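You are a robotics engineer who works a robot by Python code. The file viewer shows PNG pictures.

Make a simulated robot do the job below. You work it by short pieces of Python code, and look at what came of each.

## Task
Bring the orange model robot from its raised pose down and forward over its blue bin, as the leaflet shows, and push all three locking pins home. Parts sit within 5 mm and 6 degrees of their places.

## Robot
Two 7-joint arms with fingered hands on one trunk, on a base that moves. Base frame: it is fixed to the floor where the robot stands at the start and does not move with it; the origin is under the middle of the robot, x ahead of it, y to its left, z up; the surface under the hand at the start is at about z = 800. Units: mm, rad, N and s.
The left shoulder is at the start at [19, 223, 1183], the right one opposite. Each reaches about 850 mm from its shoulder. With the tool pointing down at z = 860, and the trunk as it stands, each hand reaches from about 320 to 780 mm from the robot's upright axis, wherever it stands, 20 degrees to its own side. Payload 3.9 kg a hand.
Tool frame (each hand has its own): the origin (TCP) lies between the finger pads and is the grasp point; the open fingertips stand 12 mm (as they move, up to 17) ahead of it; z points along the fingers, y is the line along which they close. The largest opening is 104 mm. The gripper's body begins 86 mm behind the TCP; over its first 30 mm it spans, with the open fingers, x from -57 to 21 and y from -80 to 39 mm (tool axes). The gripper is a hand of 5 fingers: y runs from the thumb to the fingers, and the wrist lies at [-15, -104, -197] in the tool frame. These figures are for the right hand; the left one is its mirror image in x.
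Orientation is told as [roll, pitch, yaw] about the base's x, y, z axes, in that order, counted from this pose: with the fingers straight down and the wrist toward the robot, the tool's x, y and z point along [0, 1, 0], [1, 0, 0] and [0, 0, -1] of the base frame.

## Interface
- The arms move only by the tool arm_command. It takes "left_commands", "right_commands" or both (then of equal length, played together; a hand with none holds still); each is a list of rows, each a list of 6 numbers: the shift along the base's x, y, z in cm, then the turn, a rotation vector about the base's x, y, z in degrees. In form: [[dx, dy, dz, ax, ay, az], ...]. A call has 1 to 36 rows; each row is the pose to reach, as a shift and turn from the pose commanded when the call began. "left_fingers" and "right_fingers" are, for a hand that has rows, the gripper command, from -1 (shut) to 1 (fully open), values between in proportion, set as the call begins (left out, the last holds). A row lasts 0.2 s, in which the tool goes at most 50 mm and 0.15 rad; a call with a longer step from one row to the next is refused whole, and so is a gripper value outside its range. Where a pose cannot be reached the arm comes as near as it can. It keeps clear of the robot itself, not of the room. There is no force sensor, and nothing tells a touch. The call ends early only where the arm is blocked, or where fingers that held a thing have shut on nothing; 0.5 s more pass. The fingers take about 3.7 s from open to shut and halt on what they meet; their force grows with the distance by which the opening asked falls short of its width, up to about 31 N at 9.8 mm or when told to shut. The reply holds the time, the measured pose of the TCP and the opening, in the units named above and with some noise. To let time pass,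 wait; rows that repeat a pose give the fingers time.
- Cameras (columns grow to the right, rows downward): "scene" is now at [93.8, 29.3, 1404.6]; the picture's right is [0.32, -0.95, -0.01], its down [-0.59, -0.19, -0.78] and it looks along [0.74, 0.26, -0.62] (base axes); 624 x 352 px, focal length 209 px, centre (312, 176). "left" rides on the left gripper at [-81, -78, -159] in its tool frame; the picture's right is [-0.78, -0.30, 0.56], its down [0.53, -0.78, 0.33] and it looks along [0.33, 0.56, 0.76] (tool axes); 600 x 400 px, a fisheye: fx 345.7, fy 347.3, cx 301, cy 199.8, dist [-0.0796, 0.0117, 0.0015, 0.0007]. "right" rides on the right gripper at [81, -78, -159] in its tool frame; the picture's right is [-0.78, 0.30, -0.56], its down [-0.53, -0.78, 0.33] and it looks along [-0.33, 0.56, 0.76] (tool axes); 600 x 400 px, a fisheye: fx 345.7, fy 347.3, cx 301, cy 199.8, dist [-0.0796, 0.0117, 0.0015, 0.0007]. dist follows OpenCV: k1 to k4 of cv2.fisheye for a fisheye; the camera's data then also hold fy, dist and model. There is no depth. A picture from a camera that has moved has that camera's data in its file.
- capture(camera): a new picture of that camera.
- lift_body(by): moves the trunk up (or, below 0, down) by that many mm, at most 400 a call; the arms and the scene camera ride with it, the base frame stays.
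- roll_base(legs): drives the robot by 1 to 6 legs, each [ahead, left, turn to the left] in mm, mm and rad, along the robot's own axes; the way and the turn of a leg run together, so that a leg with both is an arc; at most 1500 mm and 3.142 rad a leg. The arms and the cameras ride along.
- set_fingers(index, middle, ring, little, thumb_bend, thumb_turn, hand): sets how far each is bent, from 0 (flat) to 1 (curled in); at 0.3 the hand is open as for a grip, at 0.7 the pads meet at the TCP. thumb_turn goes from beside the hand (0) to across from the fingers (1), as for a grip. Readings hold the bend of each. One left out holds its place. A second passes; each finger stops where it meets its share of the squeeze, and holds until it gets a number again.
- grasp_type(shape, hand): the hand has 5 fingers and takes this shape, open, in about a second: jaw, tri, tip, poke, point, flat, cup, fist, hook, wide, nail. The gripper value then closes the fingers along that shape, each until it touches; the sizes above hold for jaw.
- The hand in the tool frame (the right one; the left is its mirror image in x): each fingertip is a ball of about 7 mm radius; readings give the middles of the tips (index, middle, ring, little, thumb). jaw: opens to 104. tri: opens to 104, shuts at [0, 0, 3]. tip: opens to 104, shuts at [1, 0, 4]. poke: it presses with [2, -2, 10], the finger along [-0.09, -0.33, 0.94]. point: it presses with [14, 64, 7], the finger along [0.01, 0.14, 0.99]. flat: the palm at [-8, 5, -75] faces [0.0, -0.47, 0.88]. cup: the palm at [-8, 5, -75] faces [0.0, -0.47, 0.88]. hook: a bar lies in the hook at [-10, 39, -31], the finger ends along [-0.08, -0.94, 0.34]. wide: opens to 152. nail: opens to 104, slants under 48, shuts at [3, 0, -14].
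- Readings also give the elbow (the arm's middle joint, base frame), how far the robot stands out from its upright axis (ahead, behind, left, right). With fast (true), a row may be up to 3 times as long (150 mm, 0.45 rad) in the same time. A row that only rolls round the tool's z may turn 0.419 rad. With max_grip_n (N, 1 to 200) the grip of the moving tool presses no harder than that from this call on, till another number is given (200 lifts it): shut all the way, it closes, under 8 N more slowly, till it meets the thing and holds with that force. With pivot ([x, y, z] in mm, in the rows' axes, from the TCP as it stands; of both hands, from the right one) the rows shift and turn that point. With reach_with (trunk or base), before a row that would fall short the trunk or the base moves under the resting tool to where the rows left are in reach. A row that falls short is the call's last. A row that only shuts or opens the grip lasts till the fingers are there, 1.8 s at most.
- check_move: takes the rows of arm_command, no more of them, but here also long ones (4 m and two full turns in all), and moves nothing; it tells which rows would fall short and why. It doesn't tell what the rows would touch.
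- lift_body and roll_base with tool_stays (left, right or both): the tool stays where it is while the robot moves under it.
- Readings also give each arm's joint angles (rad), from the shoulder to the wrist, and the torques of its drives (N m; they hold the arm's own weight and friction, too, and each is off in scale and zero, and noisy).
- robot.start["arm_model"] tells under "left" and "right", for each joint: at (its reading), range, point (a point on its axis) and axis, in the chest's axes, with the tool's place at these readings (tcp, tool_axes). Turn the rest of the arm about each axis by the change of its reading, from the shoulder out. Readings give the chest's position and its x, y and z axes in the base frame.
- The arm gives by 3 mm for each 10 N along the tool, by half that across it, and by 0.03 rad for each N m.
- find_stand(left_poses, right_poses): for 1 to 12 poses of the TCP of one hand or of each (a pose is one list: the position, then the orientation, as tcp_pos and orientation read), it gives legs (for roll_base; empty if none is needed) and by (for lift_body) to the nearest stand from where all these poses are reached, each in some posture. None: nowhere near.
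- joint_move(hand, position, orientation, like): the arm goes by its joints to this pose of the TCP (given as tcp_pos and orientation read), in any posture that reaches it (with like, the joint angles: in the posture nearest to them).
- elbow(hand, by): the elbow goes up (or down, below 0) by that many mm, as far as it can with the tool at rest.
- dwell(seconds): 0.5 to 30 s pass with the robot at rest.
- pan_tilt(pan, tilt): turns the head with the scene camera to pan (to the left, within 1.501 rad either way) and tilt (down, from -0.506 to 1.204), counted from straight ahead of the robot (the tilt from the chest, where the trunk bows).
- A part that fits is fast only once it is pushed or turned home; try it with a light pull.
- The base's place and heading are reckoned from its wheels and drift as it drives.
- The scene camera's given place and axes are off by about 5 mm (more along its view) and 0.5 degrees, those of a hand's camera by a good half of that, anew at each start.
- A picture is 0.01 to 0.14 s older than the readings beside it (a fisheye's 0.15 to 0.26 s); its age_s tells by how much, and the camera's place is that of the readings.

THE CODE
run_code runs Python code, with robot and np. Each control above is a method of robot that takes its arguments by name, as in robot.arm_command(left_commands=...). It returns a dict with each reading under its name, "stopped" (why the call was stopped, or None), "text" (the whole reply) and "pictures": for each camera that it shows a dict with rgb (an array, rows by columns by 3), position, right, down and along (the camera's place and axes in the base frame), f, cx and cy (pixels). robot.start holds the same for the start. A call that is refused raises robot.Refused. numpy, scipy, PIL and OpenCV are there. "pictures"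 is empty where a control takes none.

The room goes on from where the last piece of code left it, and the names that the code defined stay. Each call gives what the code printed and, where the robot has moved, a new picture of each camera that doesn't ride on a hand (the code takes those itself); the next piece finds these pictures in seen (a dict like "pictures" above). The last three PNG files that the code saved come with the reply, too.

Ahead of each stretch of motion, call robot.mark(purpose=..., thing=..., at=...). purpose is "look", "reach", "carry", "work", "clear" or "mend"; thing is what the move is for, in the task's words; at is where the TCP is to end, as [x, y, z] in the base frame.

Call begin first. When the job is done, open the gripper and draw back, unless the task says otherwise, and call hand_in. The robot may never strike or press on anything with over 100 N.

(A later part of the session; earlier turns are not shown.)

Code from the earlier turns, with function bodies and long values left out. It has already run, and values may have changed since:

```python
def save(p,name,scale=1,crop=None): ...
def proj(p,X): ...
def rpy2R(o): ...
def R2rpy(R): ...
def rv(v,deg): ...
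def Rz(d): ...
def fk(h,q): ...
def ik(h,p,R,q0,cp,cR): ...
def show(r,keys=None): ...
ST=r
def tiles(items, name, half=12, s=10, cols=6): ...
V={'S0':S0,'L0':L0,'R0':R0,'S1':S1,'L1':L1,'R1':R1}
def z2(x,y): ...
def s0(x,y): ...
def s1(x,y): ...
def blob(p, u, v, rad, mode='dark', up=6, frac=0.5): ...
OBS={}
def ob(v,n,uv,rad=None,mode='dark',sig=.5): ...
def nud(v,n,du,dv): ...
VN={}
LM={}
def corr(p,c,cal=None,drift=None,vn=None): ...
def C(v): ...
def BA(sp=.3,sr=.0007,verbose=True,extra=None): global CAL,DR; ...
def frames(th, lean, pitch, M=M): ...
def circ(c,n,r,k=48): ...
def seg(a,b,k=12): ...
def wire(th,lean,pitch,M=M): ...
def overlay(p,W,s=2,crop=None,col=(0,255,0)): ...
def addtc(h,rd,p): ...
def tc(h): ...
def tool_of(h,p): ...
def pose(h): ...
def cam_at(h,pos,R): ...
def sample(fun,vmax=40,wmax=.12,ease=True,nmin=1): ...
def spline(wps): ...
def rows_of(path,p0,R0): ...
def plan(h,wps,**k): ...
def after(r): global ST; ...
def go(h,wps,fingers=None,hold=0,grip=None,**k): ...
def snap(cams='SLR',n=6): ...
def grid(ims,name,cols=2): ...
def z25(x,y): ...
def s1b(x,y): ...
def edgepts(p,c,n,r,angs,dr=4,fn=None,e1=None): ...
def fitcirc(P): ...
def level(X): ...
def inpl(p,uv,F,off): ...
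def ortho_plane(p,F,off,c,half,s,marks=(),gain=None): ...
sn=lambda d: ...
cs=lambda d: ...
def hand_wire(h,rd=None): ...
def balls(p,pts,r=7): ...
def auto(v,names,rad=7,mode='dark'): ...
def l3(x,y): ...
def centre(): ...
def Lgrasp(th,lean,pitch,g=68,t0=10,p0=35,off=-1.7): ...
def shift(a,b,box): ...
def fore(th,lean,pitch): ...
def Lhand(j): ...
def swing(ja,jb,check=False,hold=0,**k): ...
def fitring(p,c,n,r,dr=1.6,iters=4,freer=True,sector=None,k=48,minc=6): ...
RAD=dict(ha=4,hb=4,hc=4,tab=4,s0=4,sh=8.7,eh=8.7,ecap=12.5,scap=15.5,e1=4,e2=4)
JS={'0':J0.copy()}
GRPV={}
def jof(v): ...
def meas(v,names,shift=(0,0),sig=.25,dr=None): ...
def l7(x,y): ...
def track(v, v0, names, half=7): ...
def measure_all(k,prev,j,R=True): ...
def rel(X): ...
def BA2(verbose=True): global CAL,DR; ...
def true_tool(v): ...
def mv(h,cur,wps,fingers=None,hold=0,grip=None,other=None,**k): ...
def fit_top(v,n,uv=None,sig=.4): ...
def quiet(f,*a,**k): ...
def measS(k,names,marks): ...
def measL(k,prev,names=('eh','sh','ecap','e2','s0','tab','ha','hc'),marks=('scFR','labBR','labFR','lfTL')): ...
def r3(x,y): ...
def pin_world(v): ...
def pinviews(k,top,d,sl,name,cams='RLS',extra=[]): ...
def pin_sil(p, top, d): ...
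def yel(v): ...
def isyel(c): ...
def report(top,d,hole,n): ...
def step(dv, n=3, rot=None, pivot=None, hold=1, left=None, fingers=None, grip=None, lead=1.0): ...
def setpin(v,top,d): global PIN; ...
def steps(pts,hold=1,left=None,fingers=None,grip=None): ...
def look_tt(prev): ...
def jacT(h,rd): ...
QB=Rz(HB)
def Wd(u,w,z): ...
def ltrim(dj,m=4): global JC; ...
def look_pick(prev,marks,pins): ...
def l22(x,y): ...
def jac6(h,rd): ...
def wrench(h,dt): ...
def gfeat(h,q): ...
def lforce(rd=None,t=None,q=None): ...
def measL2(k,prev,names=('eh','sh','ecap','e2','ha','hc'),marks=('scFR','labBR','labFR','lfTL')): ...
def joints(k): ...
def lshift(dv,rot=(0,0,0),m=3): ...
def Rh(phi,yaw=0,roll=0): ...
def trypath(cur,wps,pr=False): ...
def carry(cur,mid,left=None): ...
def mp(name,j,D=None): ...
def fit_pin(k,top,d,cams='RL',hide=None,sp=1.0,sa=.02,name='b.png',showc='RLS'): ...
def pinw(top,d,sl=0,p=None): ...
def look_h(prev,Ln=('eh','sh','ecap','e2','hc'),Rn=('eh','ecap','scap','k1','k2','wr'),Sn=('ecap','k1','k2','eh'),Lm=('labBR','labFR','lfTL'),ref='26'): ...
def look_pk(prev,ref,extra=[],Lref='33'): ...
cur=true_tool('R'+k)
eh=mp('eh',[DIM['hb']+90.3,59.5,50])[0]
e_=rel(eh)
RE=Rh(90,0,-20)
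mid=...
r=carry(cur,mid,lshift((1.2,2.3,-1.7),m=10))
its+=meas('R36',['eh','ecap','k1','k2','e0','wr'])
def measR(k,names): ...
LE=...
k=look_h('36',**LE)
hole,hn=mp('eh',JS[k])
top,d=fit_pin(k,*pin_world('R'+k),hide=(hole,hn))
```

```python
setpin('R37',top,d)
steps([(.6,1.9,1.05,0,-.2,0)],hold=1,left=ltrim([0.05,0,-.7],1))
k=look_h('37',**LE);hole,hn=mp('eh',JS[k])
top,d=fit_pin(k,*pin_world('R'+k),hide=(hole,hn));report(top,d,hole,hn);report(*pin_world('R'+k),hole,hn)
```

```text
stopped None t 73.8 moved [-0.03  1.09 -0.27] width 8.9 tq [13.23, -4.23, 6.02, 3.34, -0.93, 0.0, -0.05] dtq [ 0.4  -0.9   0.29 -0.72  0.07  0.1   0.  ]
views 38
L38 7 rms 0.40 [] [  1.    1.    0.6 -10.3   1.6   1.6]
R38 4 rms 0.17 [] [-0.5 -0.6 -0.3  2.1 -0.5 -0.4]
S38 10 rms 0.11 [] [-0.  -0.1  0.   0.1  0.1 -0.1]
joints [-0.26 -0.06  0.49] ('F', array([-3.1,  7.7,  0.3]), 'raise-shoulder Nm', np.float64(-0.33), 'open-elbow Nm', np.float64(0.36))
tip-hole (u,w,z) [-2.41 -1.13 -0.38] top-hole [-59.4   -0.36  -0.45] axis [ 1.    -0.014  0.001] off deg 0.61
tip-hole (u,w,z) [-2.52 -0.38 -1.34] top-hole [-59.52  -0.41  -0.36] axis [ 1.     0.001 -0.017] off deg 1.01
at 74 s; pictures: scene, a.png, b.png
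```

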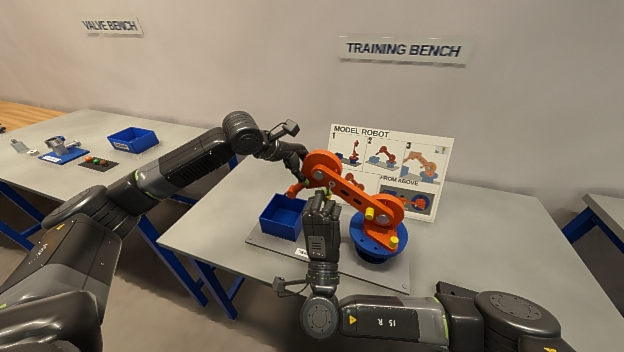

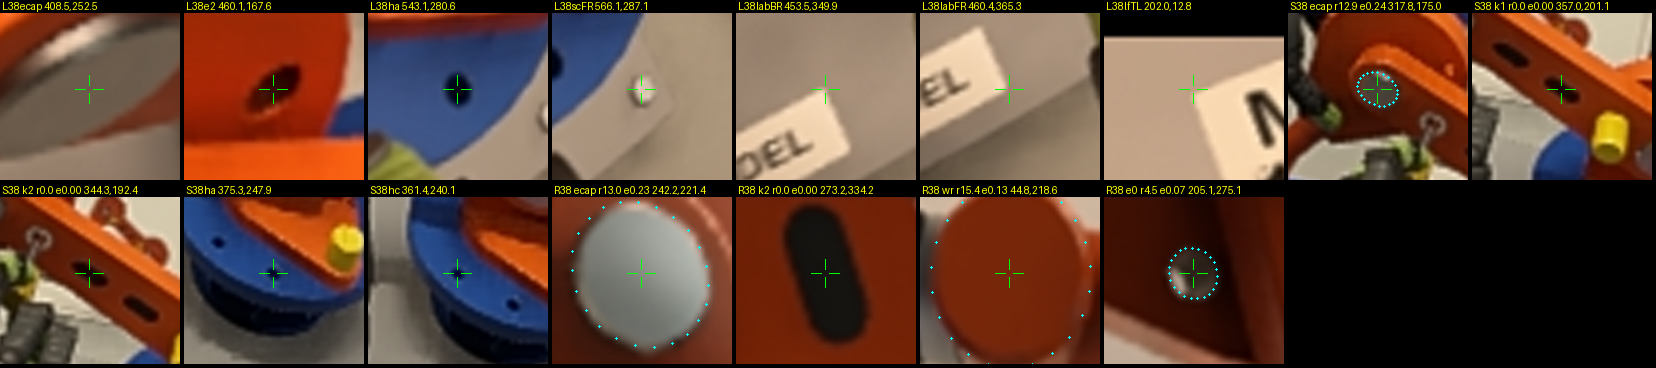

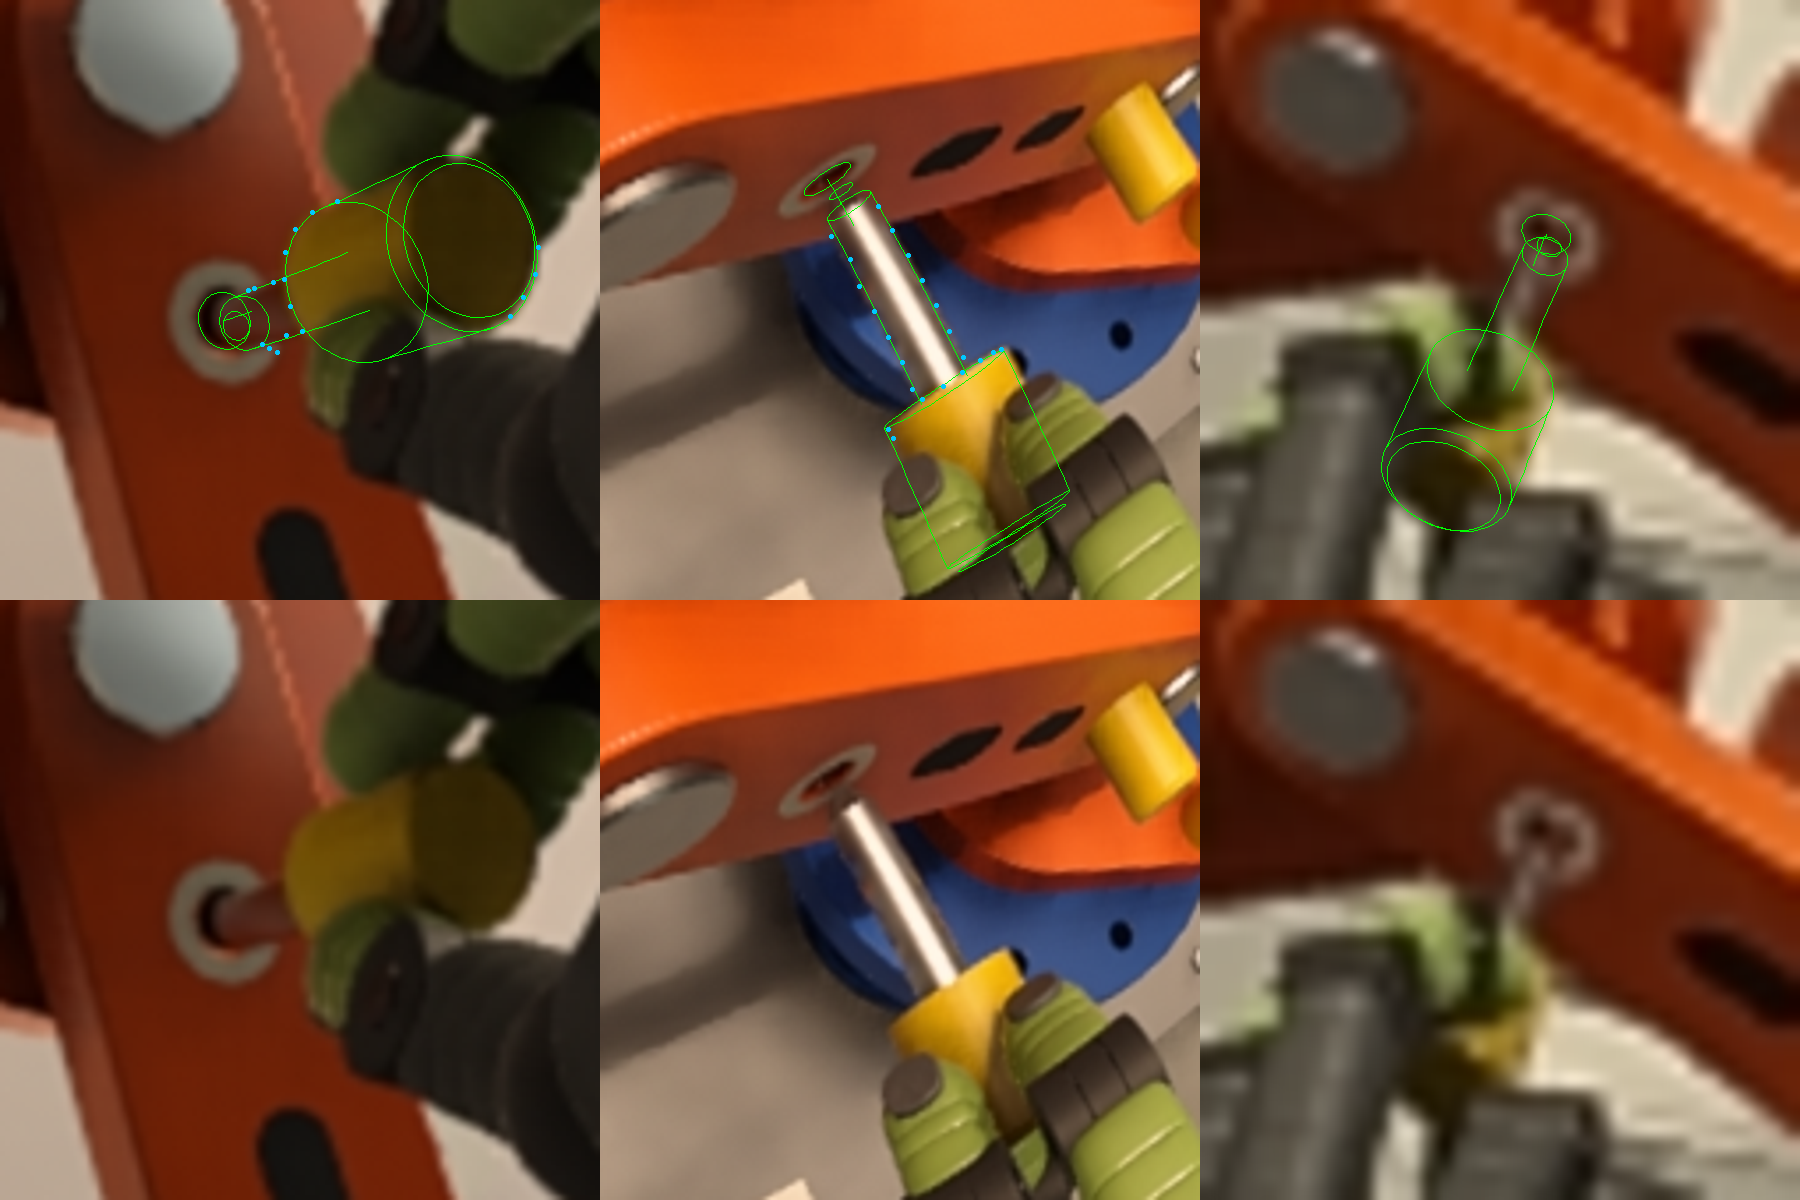

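```python
for kk in [x for x in OBS if x[0]=='L38']: OBS.pop(kk)
k=look_h('38',**LE);hole,hn=mp('eh',JS[k])
top,d=fit_pin(k,*pin_world('R'+k),hide=(hole,hn));report(top,d,hole,hn);report(*pin_world('R'+k),hole,hn)
print(V['L38']['position'],V['L'+k]['position'],V['R38']['position'],V['R'+k]['position'])
import os;os.remove('a.png')
```

```text
views 39
L39 7 rms 0.39 [] [  1.    1.    0.6 -10.3   1.6   1.7]
R39 4 rms 0.17 [] [-0.5 -0.6 -0.3  2.  -0.5 -0.4]
S39 10 rms 0.11 [] [-0.  -0.1  0.   0.1  0.1 -0.2]
joints [-0.25 -0.06  0.48] ('F', array([-3.1,  7.7,  0.3]), 'raise-shoulder Nm', np.float64(-0.33), 'open-elbow Nm', np.float64(0.36))
tip-hole (u,w,z) [-2.41 -1.07 -0.29] top-hole [-59.4   -0.37  -0.51] axis [ 1.    -0.012  0.004] off deg 0.58
tip-hole (u,w,z) [-2.61 -0.36 -1.39] top-hole [-59.6   -0.4   -0.41] axis [ 1.     0.001 -0.017] off deg 1.0
[ 660.9  446.8 1214.3] [ 660.9  446.8 1214.3] [499.  473.4 957.8] [499.  473.4 957.8]
at 74 s; pictures: b.png
```

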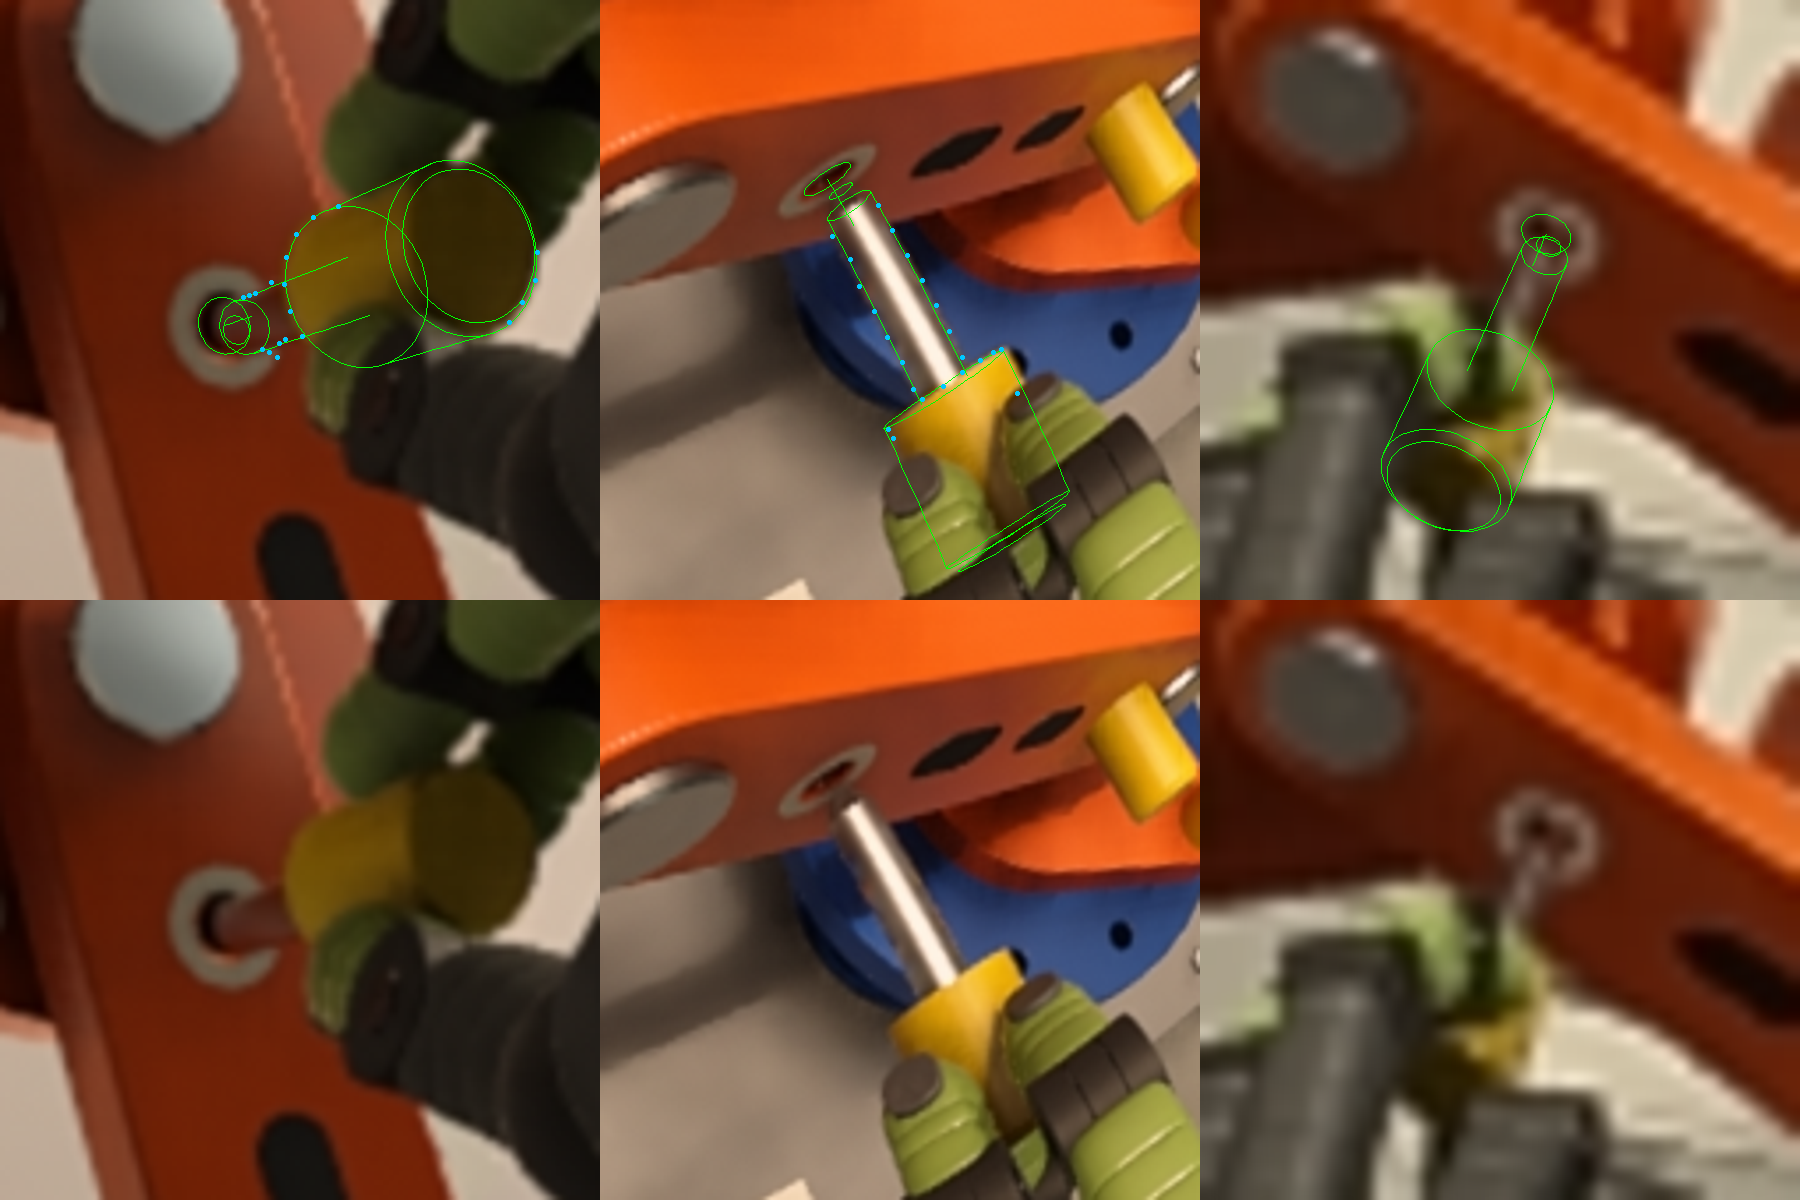

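```python
for kk in [x for x in OBS if x[0] in('L39','R39','S39')]: OBS.pop(kk)
JS.pop('39');GRPV['39']='38'
after(robot.dwell(seconds=0.5))
k=look_h('38',**LE);hole,hn=mp('eh',JS[k]);print(-hn@QB)
top,d=fit_pin(k,*pin_world('R'+k),hide=(hole,hn));report(top,d,hole,hn);report(*pin_world('R'+k),hole,hn);os.remove('a.png')
```

```text
views 40
L40 7 rms 0.28 [] [ 0.7  0.5  0.4 -2.2 -1.   0.5]
R40 4 rms 0.06 [] [ 0.3  0.3  0.   0.5 -0.1  0.8]
S40 10 rms 0.10 [] [-0.  -0.1  0.   0.   0.  -0.2]
joints [-0.3   0.14 -0.34] ('F', array([-4.2,  7.7,  1.2]), 'raise-shoulder Nm', np.float64(-0.15), 'open-elbow Nm', np.float64(0.39))
[ 1.    -0.004  0.   ]
tip-hole (u,w,z) [-2.09  1.05 -0.49] top-hole [-59.07   0.88   0.82] axis [ 1.     0.003 -0.023] off deg 1.37
tip-hole (u,w,z) [-2.28  1.   -0.36] top-hole [-59.28   0.87   0.61] axis [ 1.     0.002 -0.017] off deg 1.03
at 74 s; pictures: scene, b.png
```

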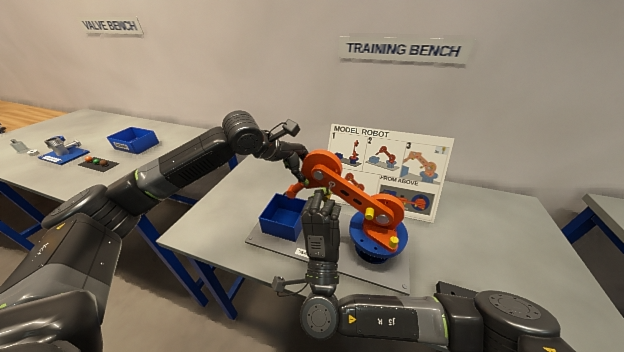

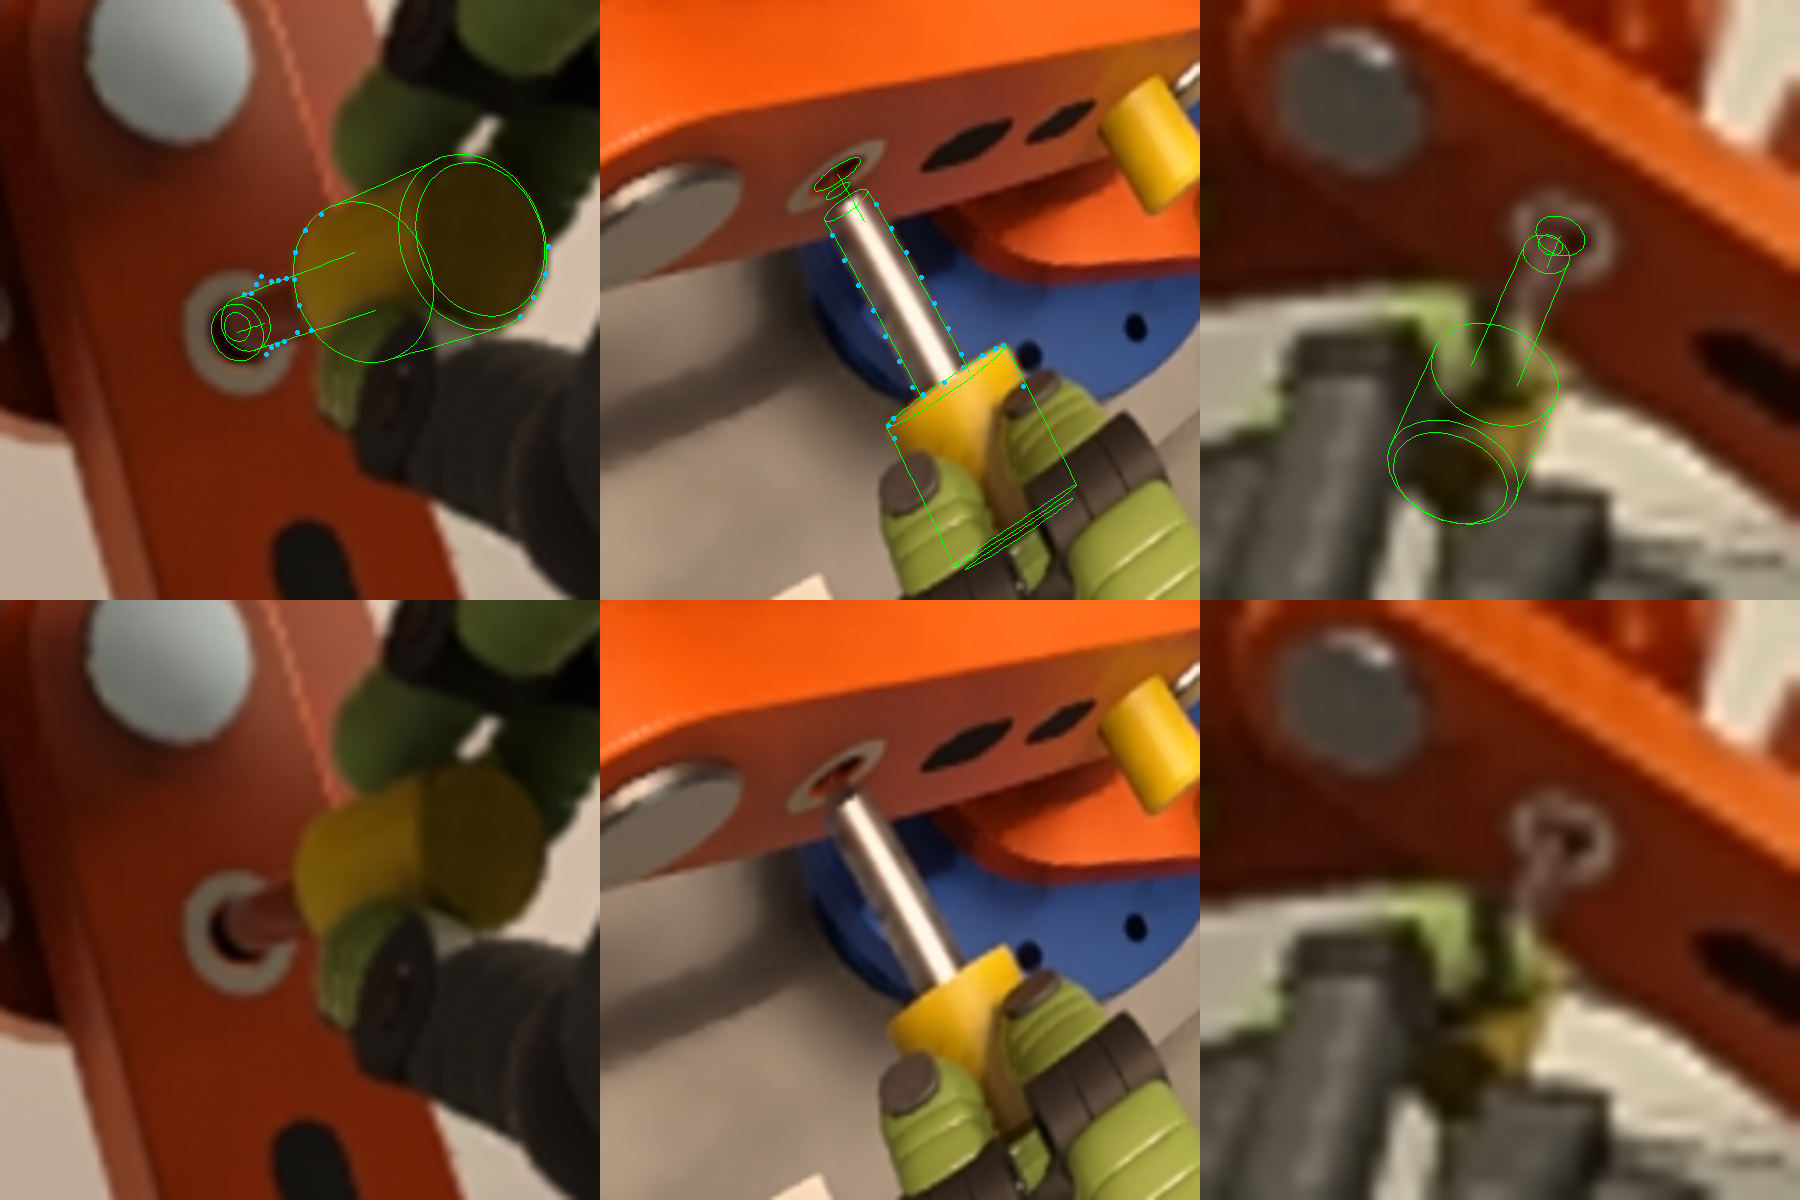

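```python
setpin('R40',top,d);T40=np.array(ST['right_joint torques'])
rt=(0,-.8,-.1)
steps([(.5,-.8,-.2)+rt,(2,-.8,-.2)+rt,(5,-.8,-.2)+rt,(9,-.8,-.25)+rt,(14,-.8,-.3)+rt,(19,-.8,-.35)+rt,(23,-.8,-.4)+rt,(27,-.8,-.4)+rt],hold=1,left=lshift((.5,-1.7,-.3),m=3))
print('force',wrench('right',np.array(ST['right_joint torques'])-T40))
LE=dict(Sn=('ecap','k1','ha','hc'),Rn=('ecap','k1','k2','wr','e0'),Ln=('ecap','e2'),Lm=('labBR','labFR','lfTL'),ref='36')
k=snap('SLR');JS[k]=JS['40'].copy();GRPV[k]=k
its=measL2(k,'36',names=LE['Ln'],marks=LE['Lm'])+measS(k,list(LE['Sn']),['scFL','lfBL','lfTR','binBR','binBL','binFL','lfBR']);its+=meas('R'+k,['ecap','wr','e0'],dr=2.2)
BA2(int(k));print(lforce());hole,hn=mp('eh',JS[k]);tiles(its,'a.png',half=24,s=4,cols=8)
top,d=fit_pin(k,*pin_world('R'+k),hide=(hole,hn));report(top,d,hole,hn);report(*pin_world('R'+k),hole,hn)
```

```text
stopped None t 76.4 moved [28.74 -0.93 -0.48] width 9.2 tq [13.84, -3.96, 6.14, 3.54, -1.01, -0.14, 0.05] dtq [ 1.08 -0.92  0.29 -0.58  0.04 -0.06  0.07]
force [ 1.855  1.306  0.543  0.152 -0.036 -0.128]
views 41
L41 5 rms 0.33 [] [ 0.3  0.6  0.2 -0.5  1.2  0.1]
R41 3 rms 0.13 [] [-0.6  0.1 -0.1  0.3 -0.1  0.1]
S41 9 rms 0.09 [] [-0.1 -0.   0.   0.1  0.1 -0. ]
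S [ 3.4  2.6  4.3  4.8  1.9 -4.3] L [ 0.1  0.4  1.9 -2.7  1.  -5.8] R [-0.3  0.3  5.7 -0.7 -3.4 -0.8] 
{'cx': 670.8, 'cy': 222.81, 'zb': 907.4, 'ht': 16.54, 'hs': 74.0, 'L': 199.82, 'rp': 40.06, 'rt': 67.05, 'fu': 27.45, 'ff': 7.99, 'fc': 30.35, 'hb': -17.08, 'k1': 79.86, 'k2': 119.78, 'wg': 139.16, 'wn': 14.93, 'wh': -0.42}
state 40 [72.632 60.144 49.763] joint errors [-0.29  0.14 -0.38] +- [0.16 0.12 0.25]
state 41 [72.624 60.103 49.851] joint errors [-0.3   0.1  -0.25] +- [0.17 0.14 0.28]
('F', array([-1.4,  4. ,  1.6]), 'raise-shoulder Nm', np.float64(0.15), 'open-elbow Nm', np.float64(0.25))
tip-hole (u,w,z) [25.05 -0.   -0.25] top-hole [-31.94  -0.51  -0.39] axis [1.    0.009 0.003] off deg 0.74
tip-hole (u,w,z) [25.74 -0.41 -0.28] top-hole [-31.26  -0.48   0.03] axis [ 1.     0.001 -0.005] off deg 0.42
at 76 s; pictures: scene, a.png, b.png
```

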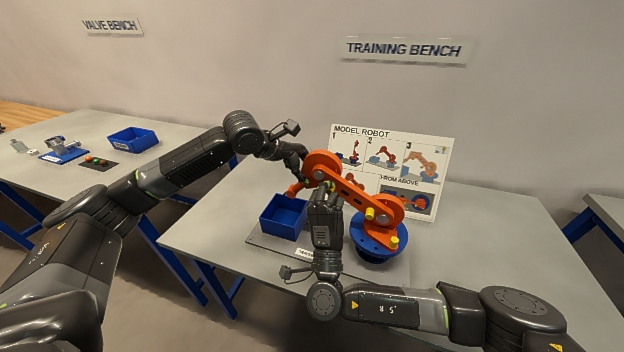

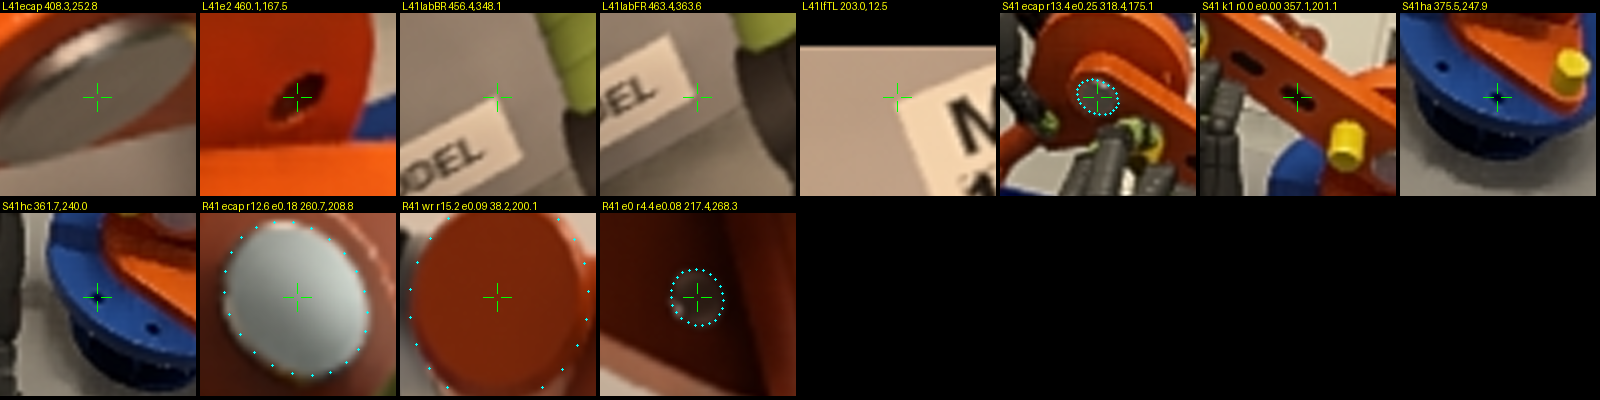

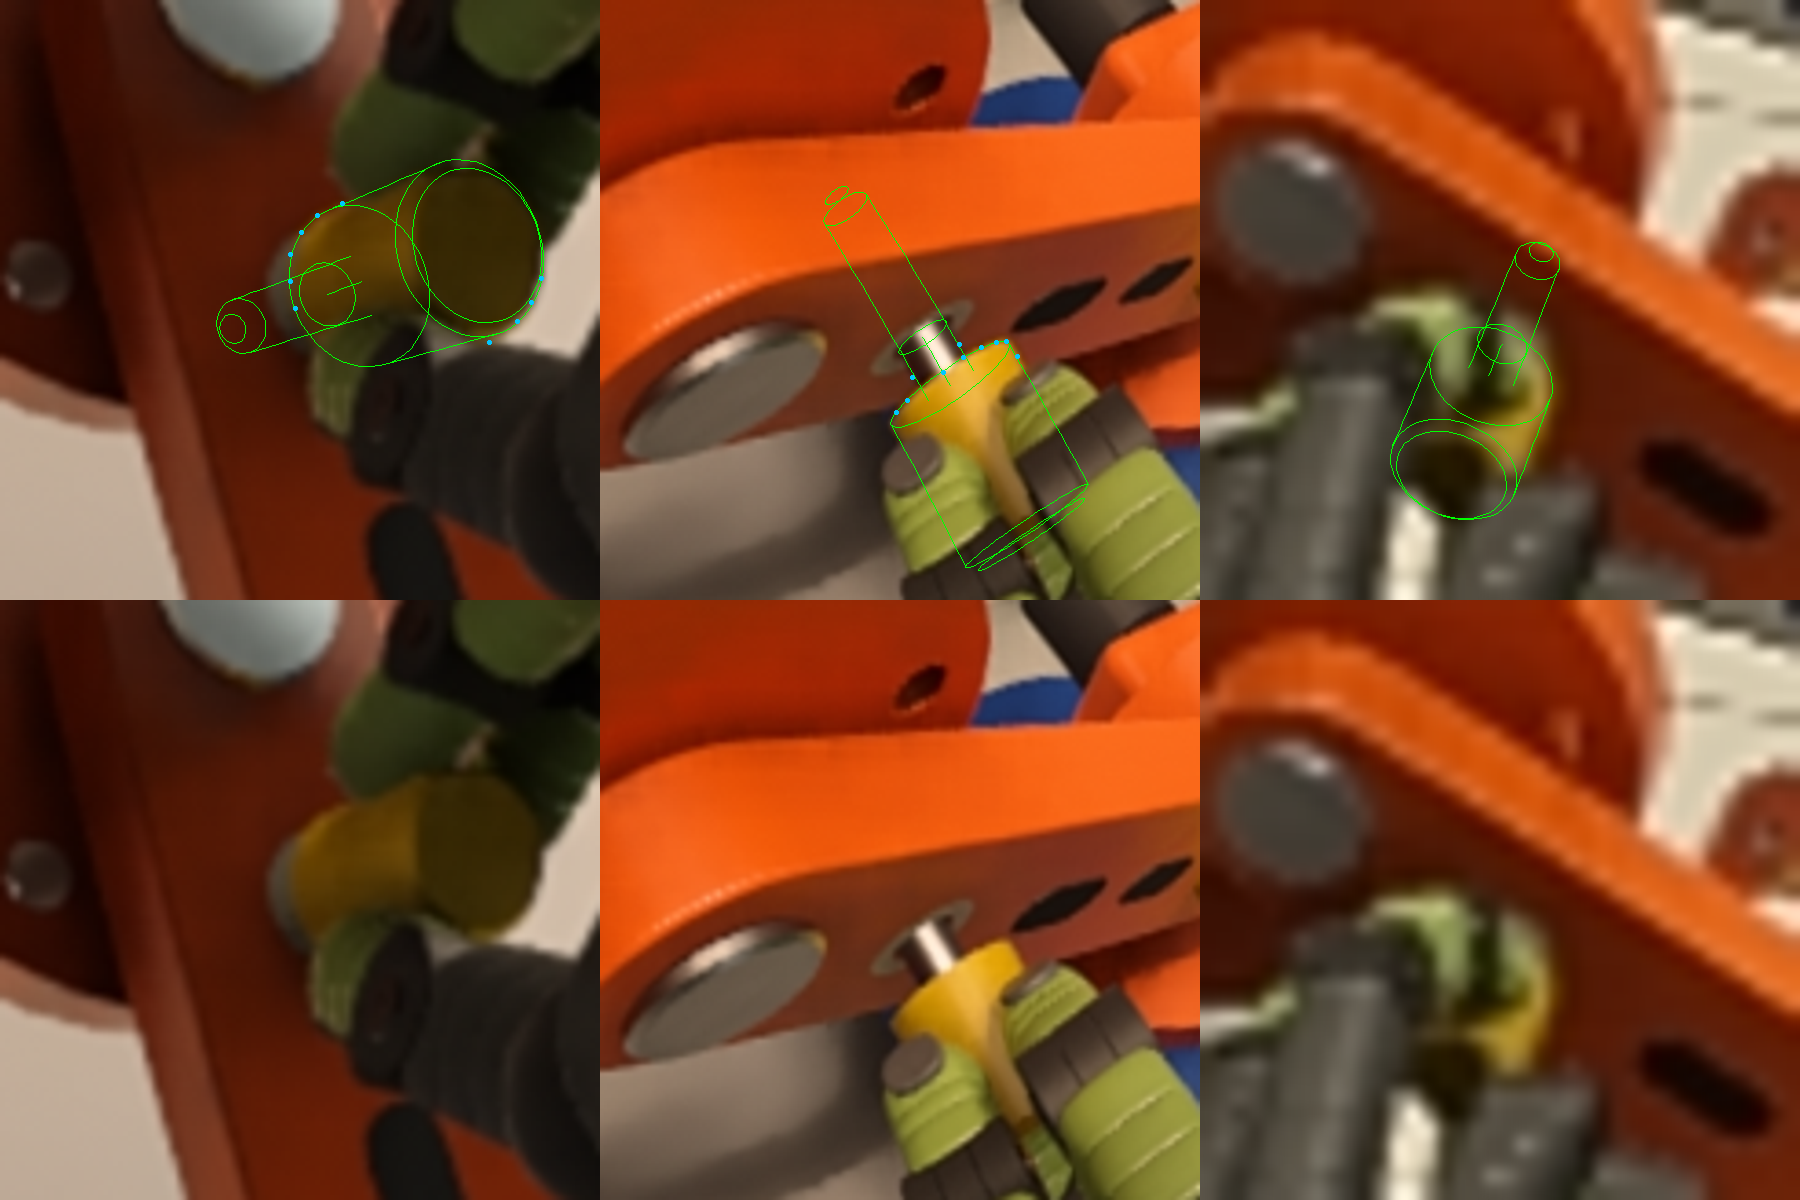

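```python
steps([(4,.3,0),(8,.3,0),(11.5,.3,0),(14.5,.3,0)],hold=2,left=lshift((0,-1.5,0),m=3))
print('force',wrench('right',np.array(ST['right_joint torques'])-T40))
def look_e(prev):
    k=snap('SLR');JS[k]=JS[prev].copy();GRPV[k]=k
    its=measL2(k,'36',names=LE['Ln'],marks=LE['Lm'])+measS(k,list(LE['Sn']),['scFL','lfBL','lfTR','binBR','binBL','binFL','lfBR']);its+=meas('R'+k,['ecap','wr','e0'],dr=2.2)
    quiet(BA2,int(k));print(joints(k),lforce());return k
k=look_e('41');hole,hn=mp('eh',JS[k]);report(*pin_world('R'+k),hole,hn)
grid([overlay(C('L'+k),[circ(hole,hn,9.9),circ(mp('sh',JS[k])[0],hn,9.9)],6,(420,190,590,300)),overlay(C('R'+k),pinw(hole+hn*23.5,-hn),5.5,(230,200,350,320))],'b.png',2)
```

```text
stopped None t 78.0 moved [ 9.24  2.44 -0.88] width 10.4 tq [15.32, -0.86, 8.52, 0.85, -0.24, -0.42, -0.04] dtq [ 1.48  3.1   2.38 -2.69  0.77 -0.28 -0.09]
force [12.318  1.525  1.851  0.107 -0.081 -0.047]
views 42
[-0.75  0.16 -0.33] ('F', array([-7.3,  1.1,  1.3]), 'raise-shoulder Nm', np.float64(0.22), 'open-elbow Nm', np.float64(0.1))
tip-hole (u,w,z) [34.74  1.59 -0.44] top-hole [-22.26   1.34  -0.18] axis [ 1.     0.004 -0.005] off deg 0.96
at 78 s; pictures: scene
```

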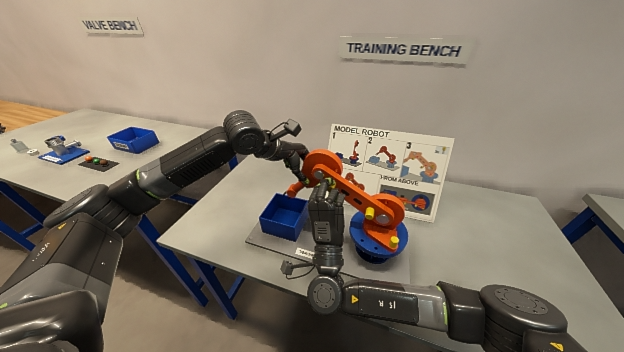

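View /workdir/runs/start0/b.png

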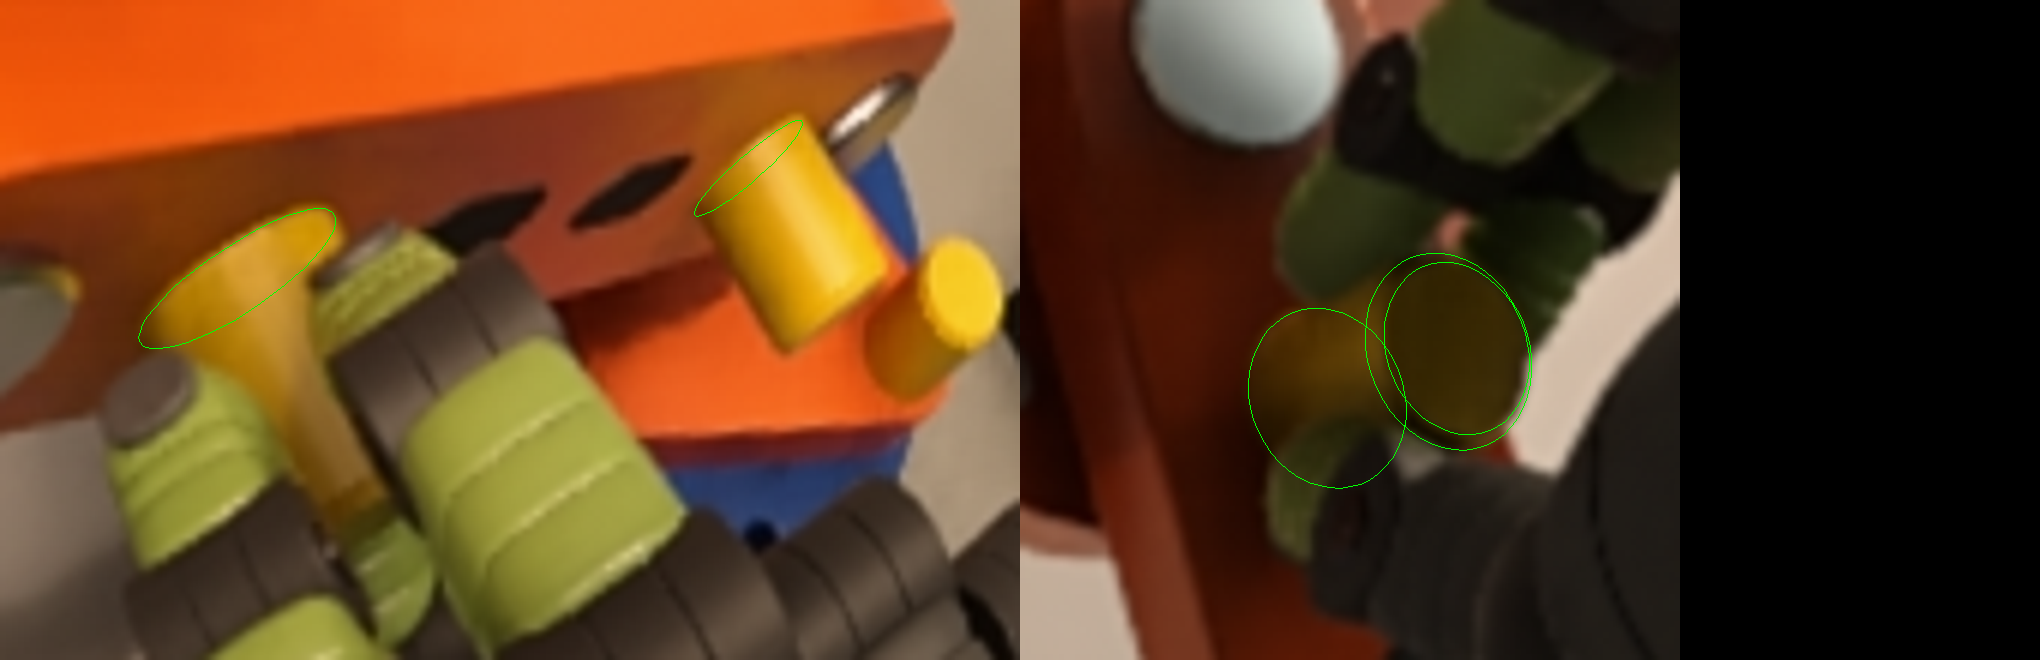

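```python
park=Wd(-165,70,1070)
robot.mark(purpose='clear',thing='third locking pin',at=[round(float(x)) for x in park])
steps([(-2,0,0),(-3.5,0,0)],hold=0)
print('force',wrench('right',np.array(ST['right_joint torques'])-T40))
r=after(robot.arm_command(right_commands=[[0]*6],right_fingers=-0.3));show(r,['time','right_w','right_f'])
k=look_e('42');hole,hn=mp('eh',JS[k])
grid([overlay(C('L'+k),[circ(hole,hn,9.9),circ(mp('sh',JS[k])[0],hn,9.9)],5,(420,190,590,300)),overlay(C('R'+k),pinw(hole+hn*23.5,-hn),4.5,(230,200,350,320))],'b.png',2)
```

```text
stopped None t 78.7 moved [-0.98 -1.09  0.69] width 9.9 tq [13.87, -1.57, 6.71, 2.91, -0.7, -0.51, -0.09] dtq [-1.45 -0.71 -1.81  2.06 -0.46 -0.09 -0.05]
force [ 3.952 -1.115  0.415  0.013 -0.005 -0.003]
stopped None
time 80.3
right_width 37.2
right_fingertips [[8.9, 25.5, 3.8], [-8.8, 25.4, 3.1], [-24.8, -7.8, -56.0], [-36.9, -7.9, -61.7], [-0.6, -25.4, 3.4]]
views 43
[-0.24 -0.06 -0.1 ] ('F', array([-1.2, -0.7, -0.4]), 'raise-shoulder Nm', np.float64(-0.06), 'open-elbow Nm', np.float64(-0.05))
at 80 s; pictures: scene, b.png
```

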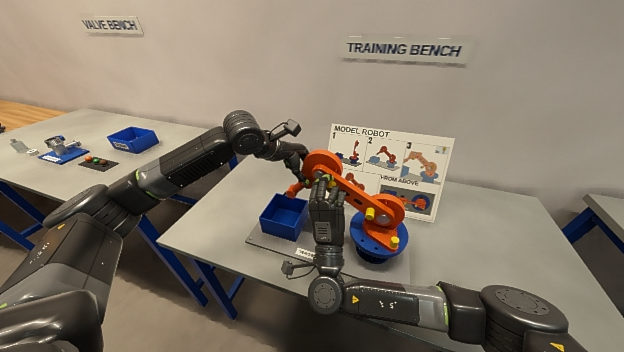

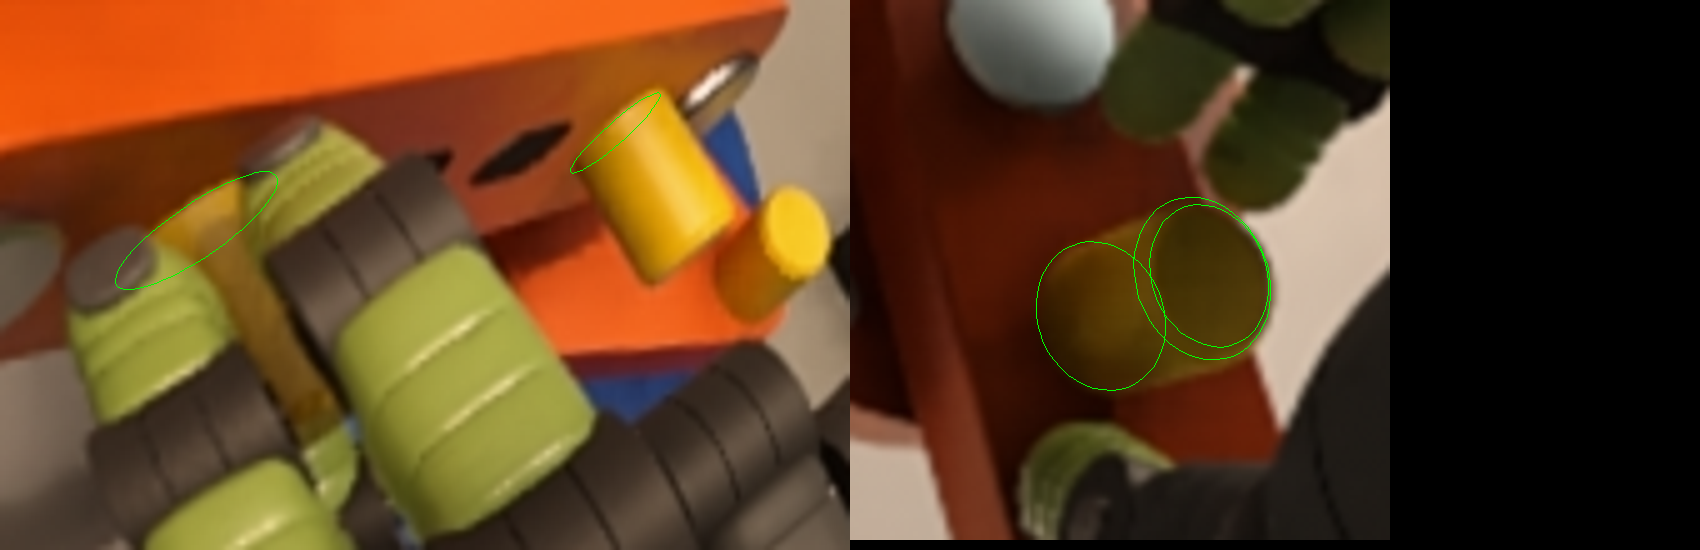

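```python
cur=true_tool('R43');c0=rel(cur[0])
wps=[(Wd(-85,c0[1]-3,c0[2]),cur[1]),(Wd(-150,105,1062),Rh(90,8,-20))]
path=sample(spline([cur]+wps),vmax=22,wmax=.1);rows=rows_of(path,*cur)
t=robot.check_move(right_commands=rows)['text'].split('\n')[0];print(len(rows),t);assert t.startswith('every')
robot.mark(purpose='clear',thing='orange model robot and third locking pin',at=[round(float(x)) for x in wps[-1][0]])
r=after(robot.arm_command(right_commands=rows,left_commands=[[0]*6]*len(rows),left_fingers=0.1,right_fingers=0.3));show(r,['time','width'])
k=snap('SLR');JS[k]=JS['43'].copy();GRPV[k]=k
its=measL2(k,'33',names=('ecap','e2','ha','hc'))+measS(k,['ecap','k1','k2','ha','hc'],['scFR','scFL','lfBL','lfTR','binBR','binBL','binFL','lfBR'])+measR(k,['ecap','k1','k2','wr','e0'])
BA2(int(k));tiles(its,'a.png',half=24,s=4,cols=9)
def homes(j): return sum([pinw(mp(n,j)[0]+mp(n,j)[1]*23.7,-mp(n,j)[1]) for n in ('tab','sh','eh')],[])
grid([overlay(C('L'+k),homes(JS[k]),6,(400,170,600,310)),overlay(C('L'+k),[],6,(400,170,600,310))],'l.png',1)
overlay(C('R'+k),homes(JS[k]),2.5).save('r.png')
```

```text
8 every row is in reach
stopped None
time 83.1
left_width 57.8
right_width 66.2
views 44
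L44 7 rms 0.20 [] [ 1.1  1.5  1.  -1.2 -1.5  1.5]
R44 5 rms 0.18 [] [-0.1 -0.2  0.2  0.6 -0.7 -0.2]
S44 13 rms 0.14 [] [-0.  -0.   0.   0.1  0.1 -0.1]
S [ 3.4  2.6  4.2  4.7  1.8 -4.3] L [ 0.   0.5  1.8 -2.6  1.1 -6. ] R [-0.3  0.4  5.7 -0.6 -3.3 -0.8] 
{'cx': 670.76, 'cy': 222.82, 'zb': 907.34, 'ht': 16.55, 'hs': 74.01, 'L': 199.85, 'rp': 40.07, 'rt': 67.07, 'fu': 27.46, 'ff': 8.0, 'fc': 30.36, 'hb': -17.08, 'k1': 79.88, 'k2': 119.82, 'wg': 139.15, 'wn': 14.94, 'wh': -0.6}
state 43 [72.685 59.949 49.823] joint errors [-0.24 -0.05 -0.13] +- [0.16 0.14 0.27]
state 44 [72.959 60.198 49.806] joint errors [ 0.04  0.2  -0.39] +- [0.16 0.12 0.28]
at 83 s; pictures: scene, a.png, l.png, r.png
```

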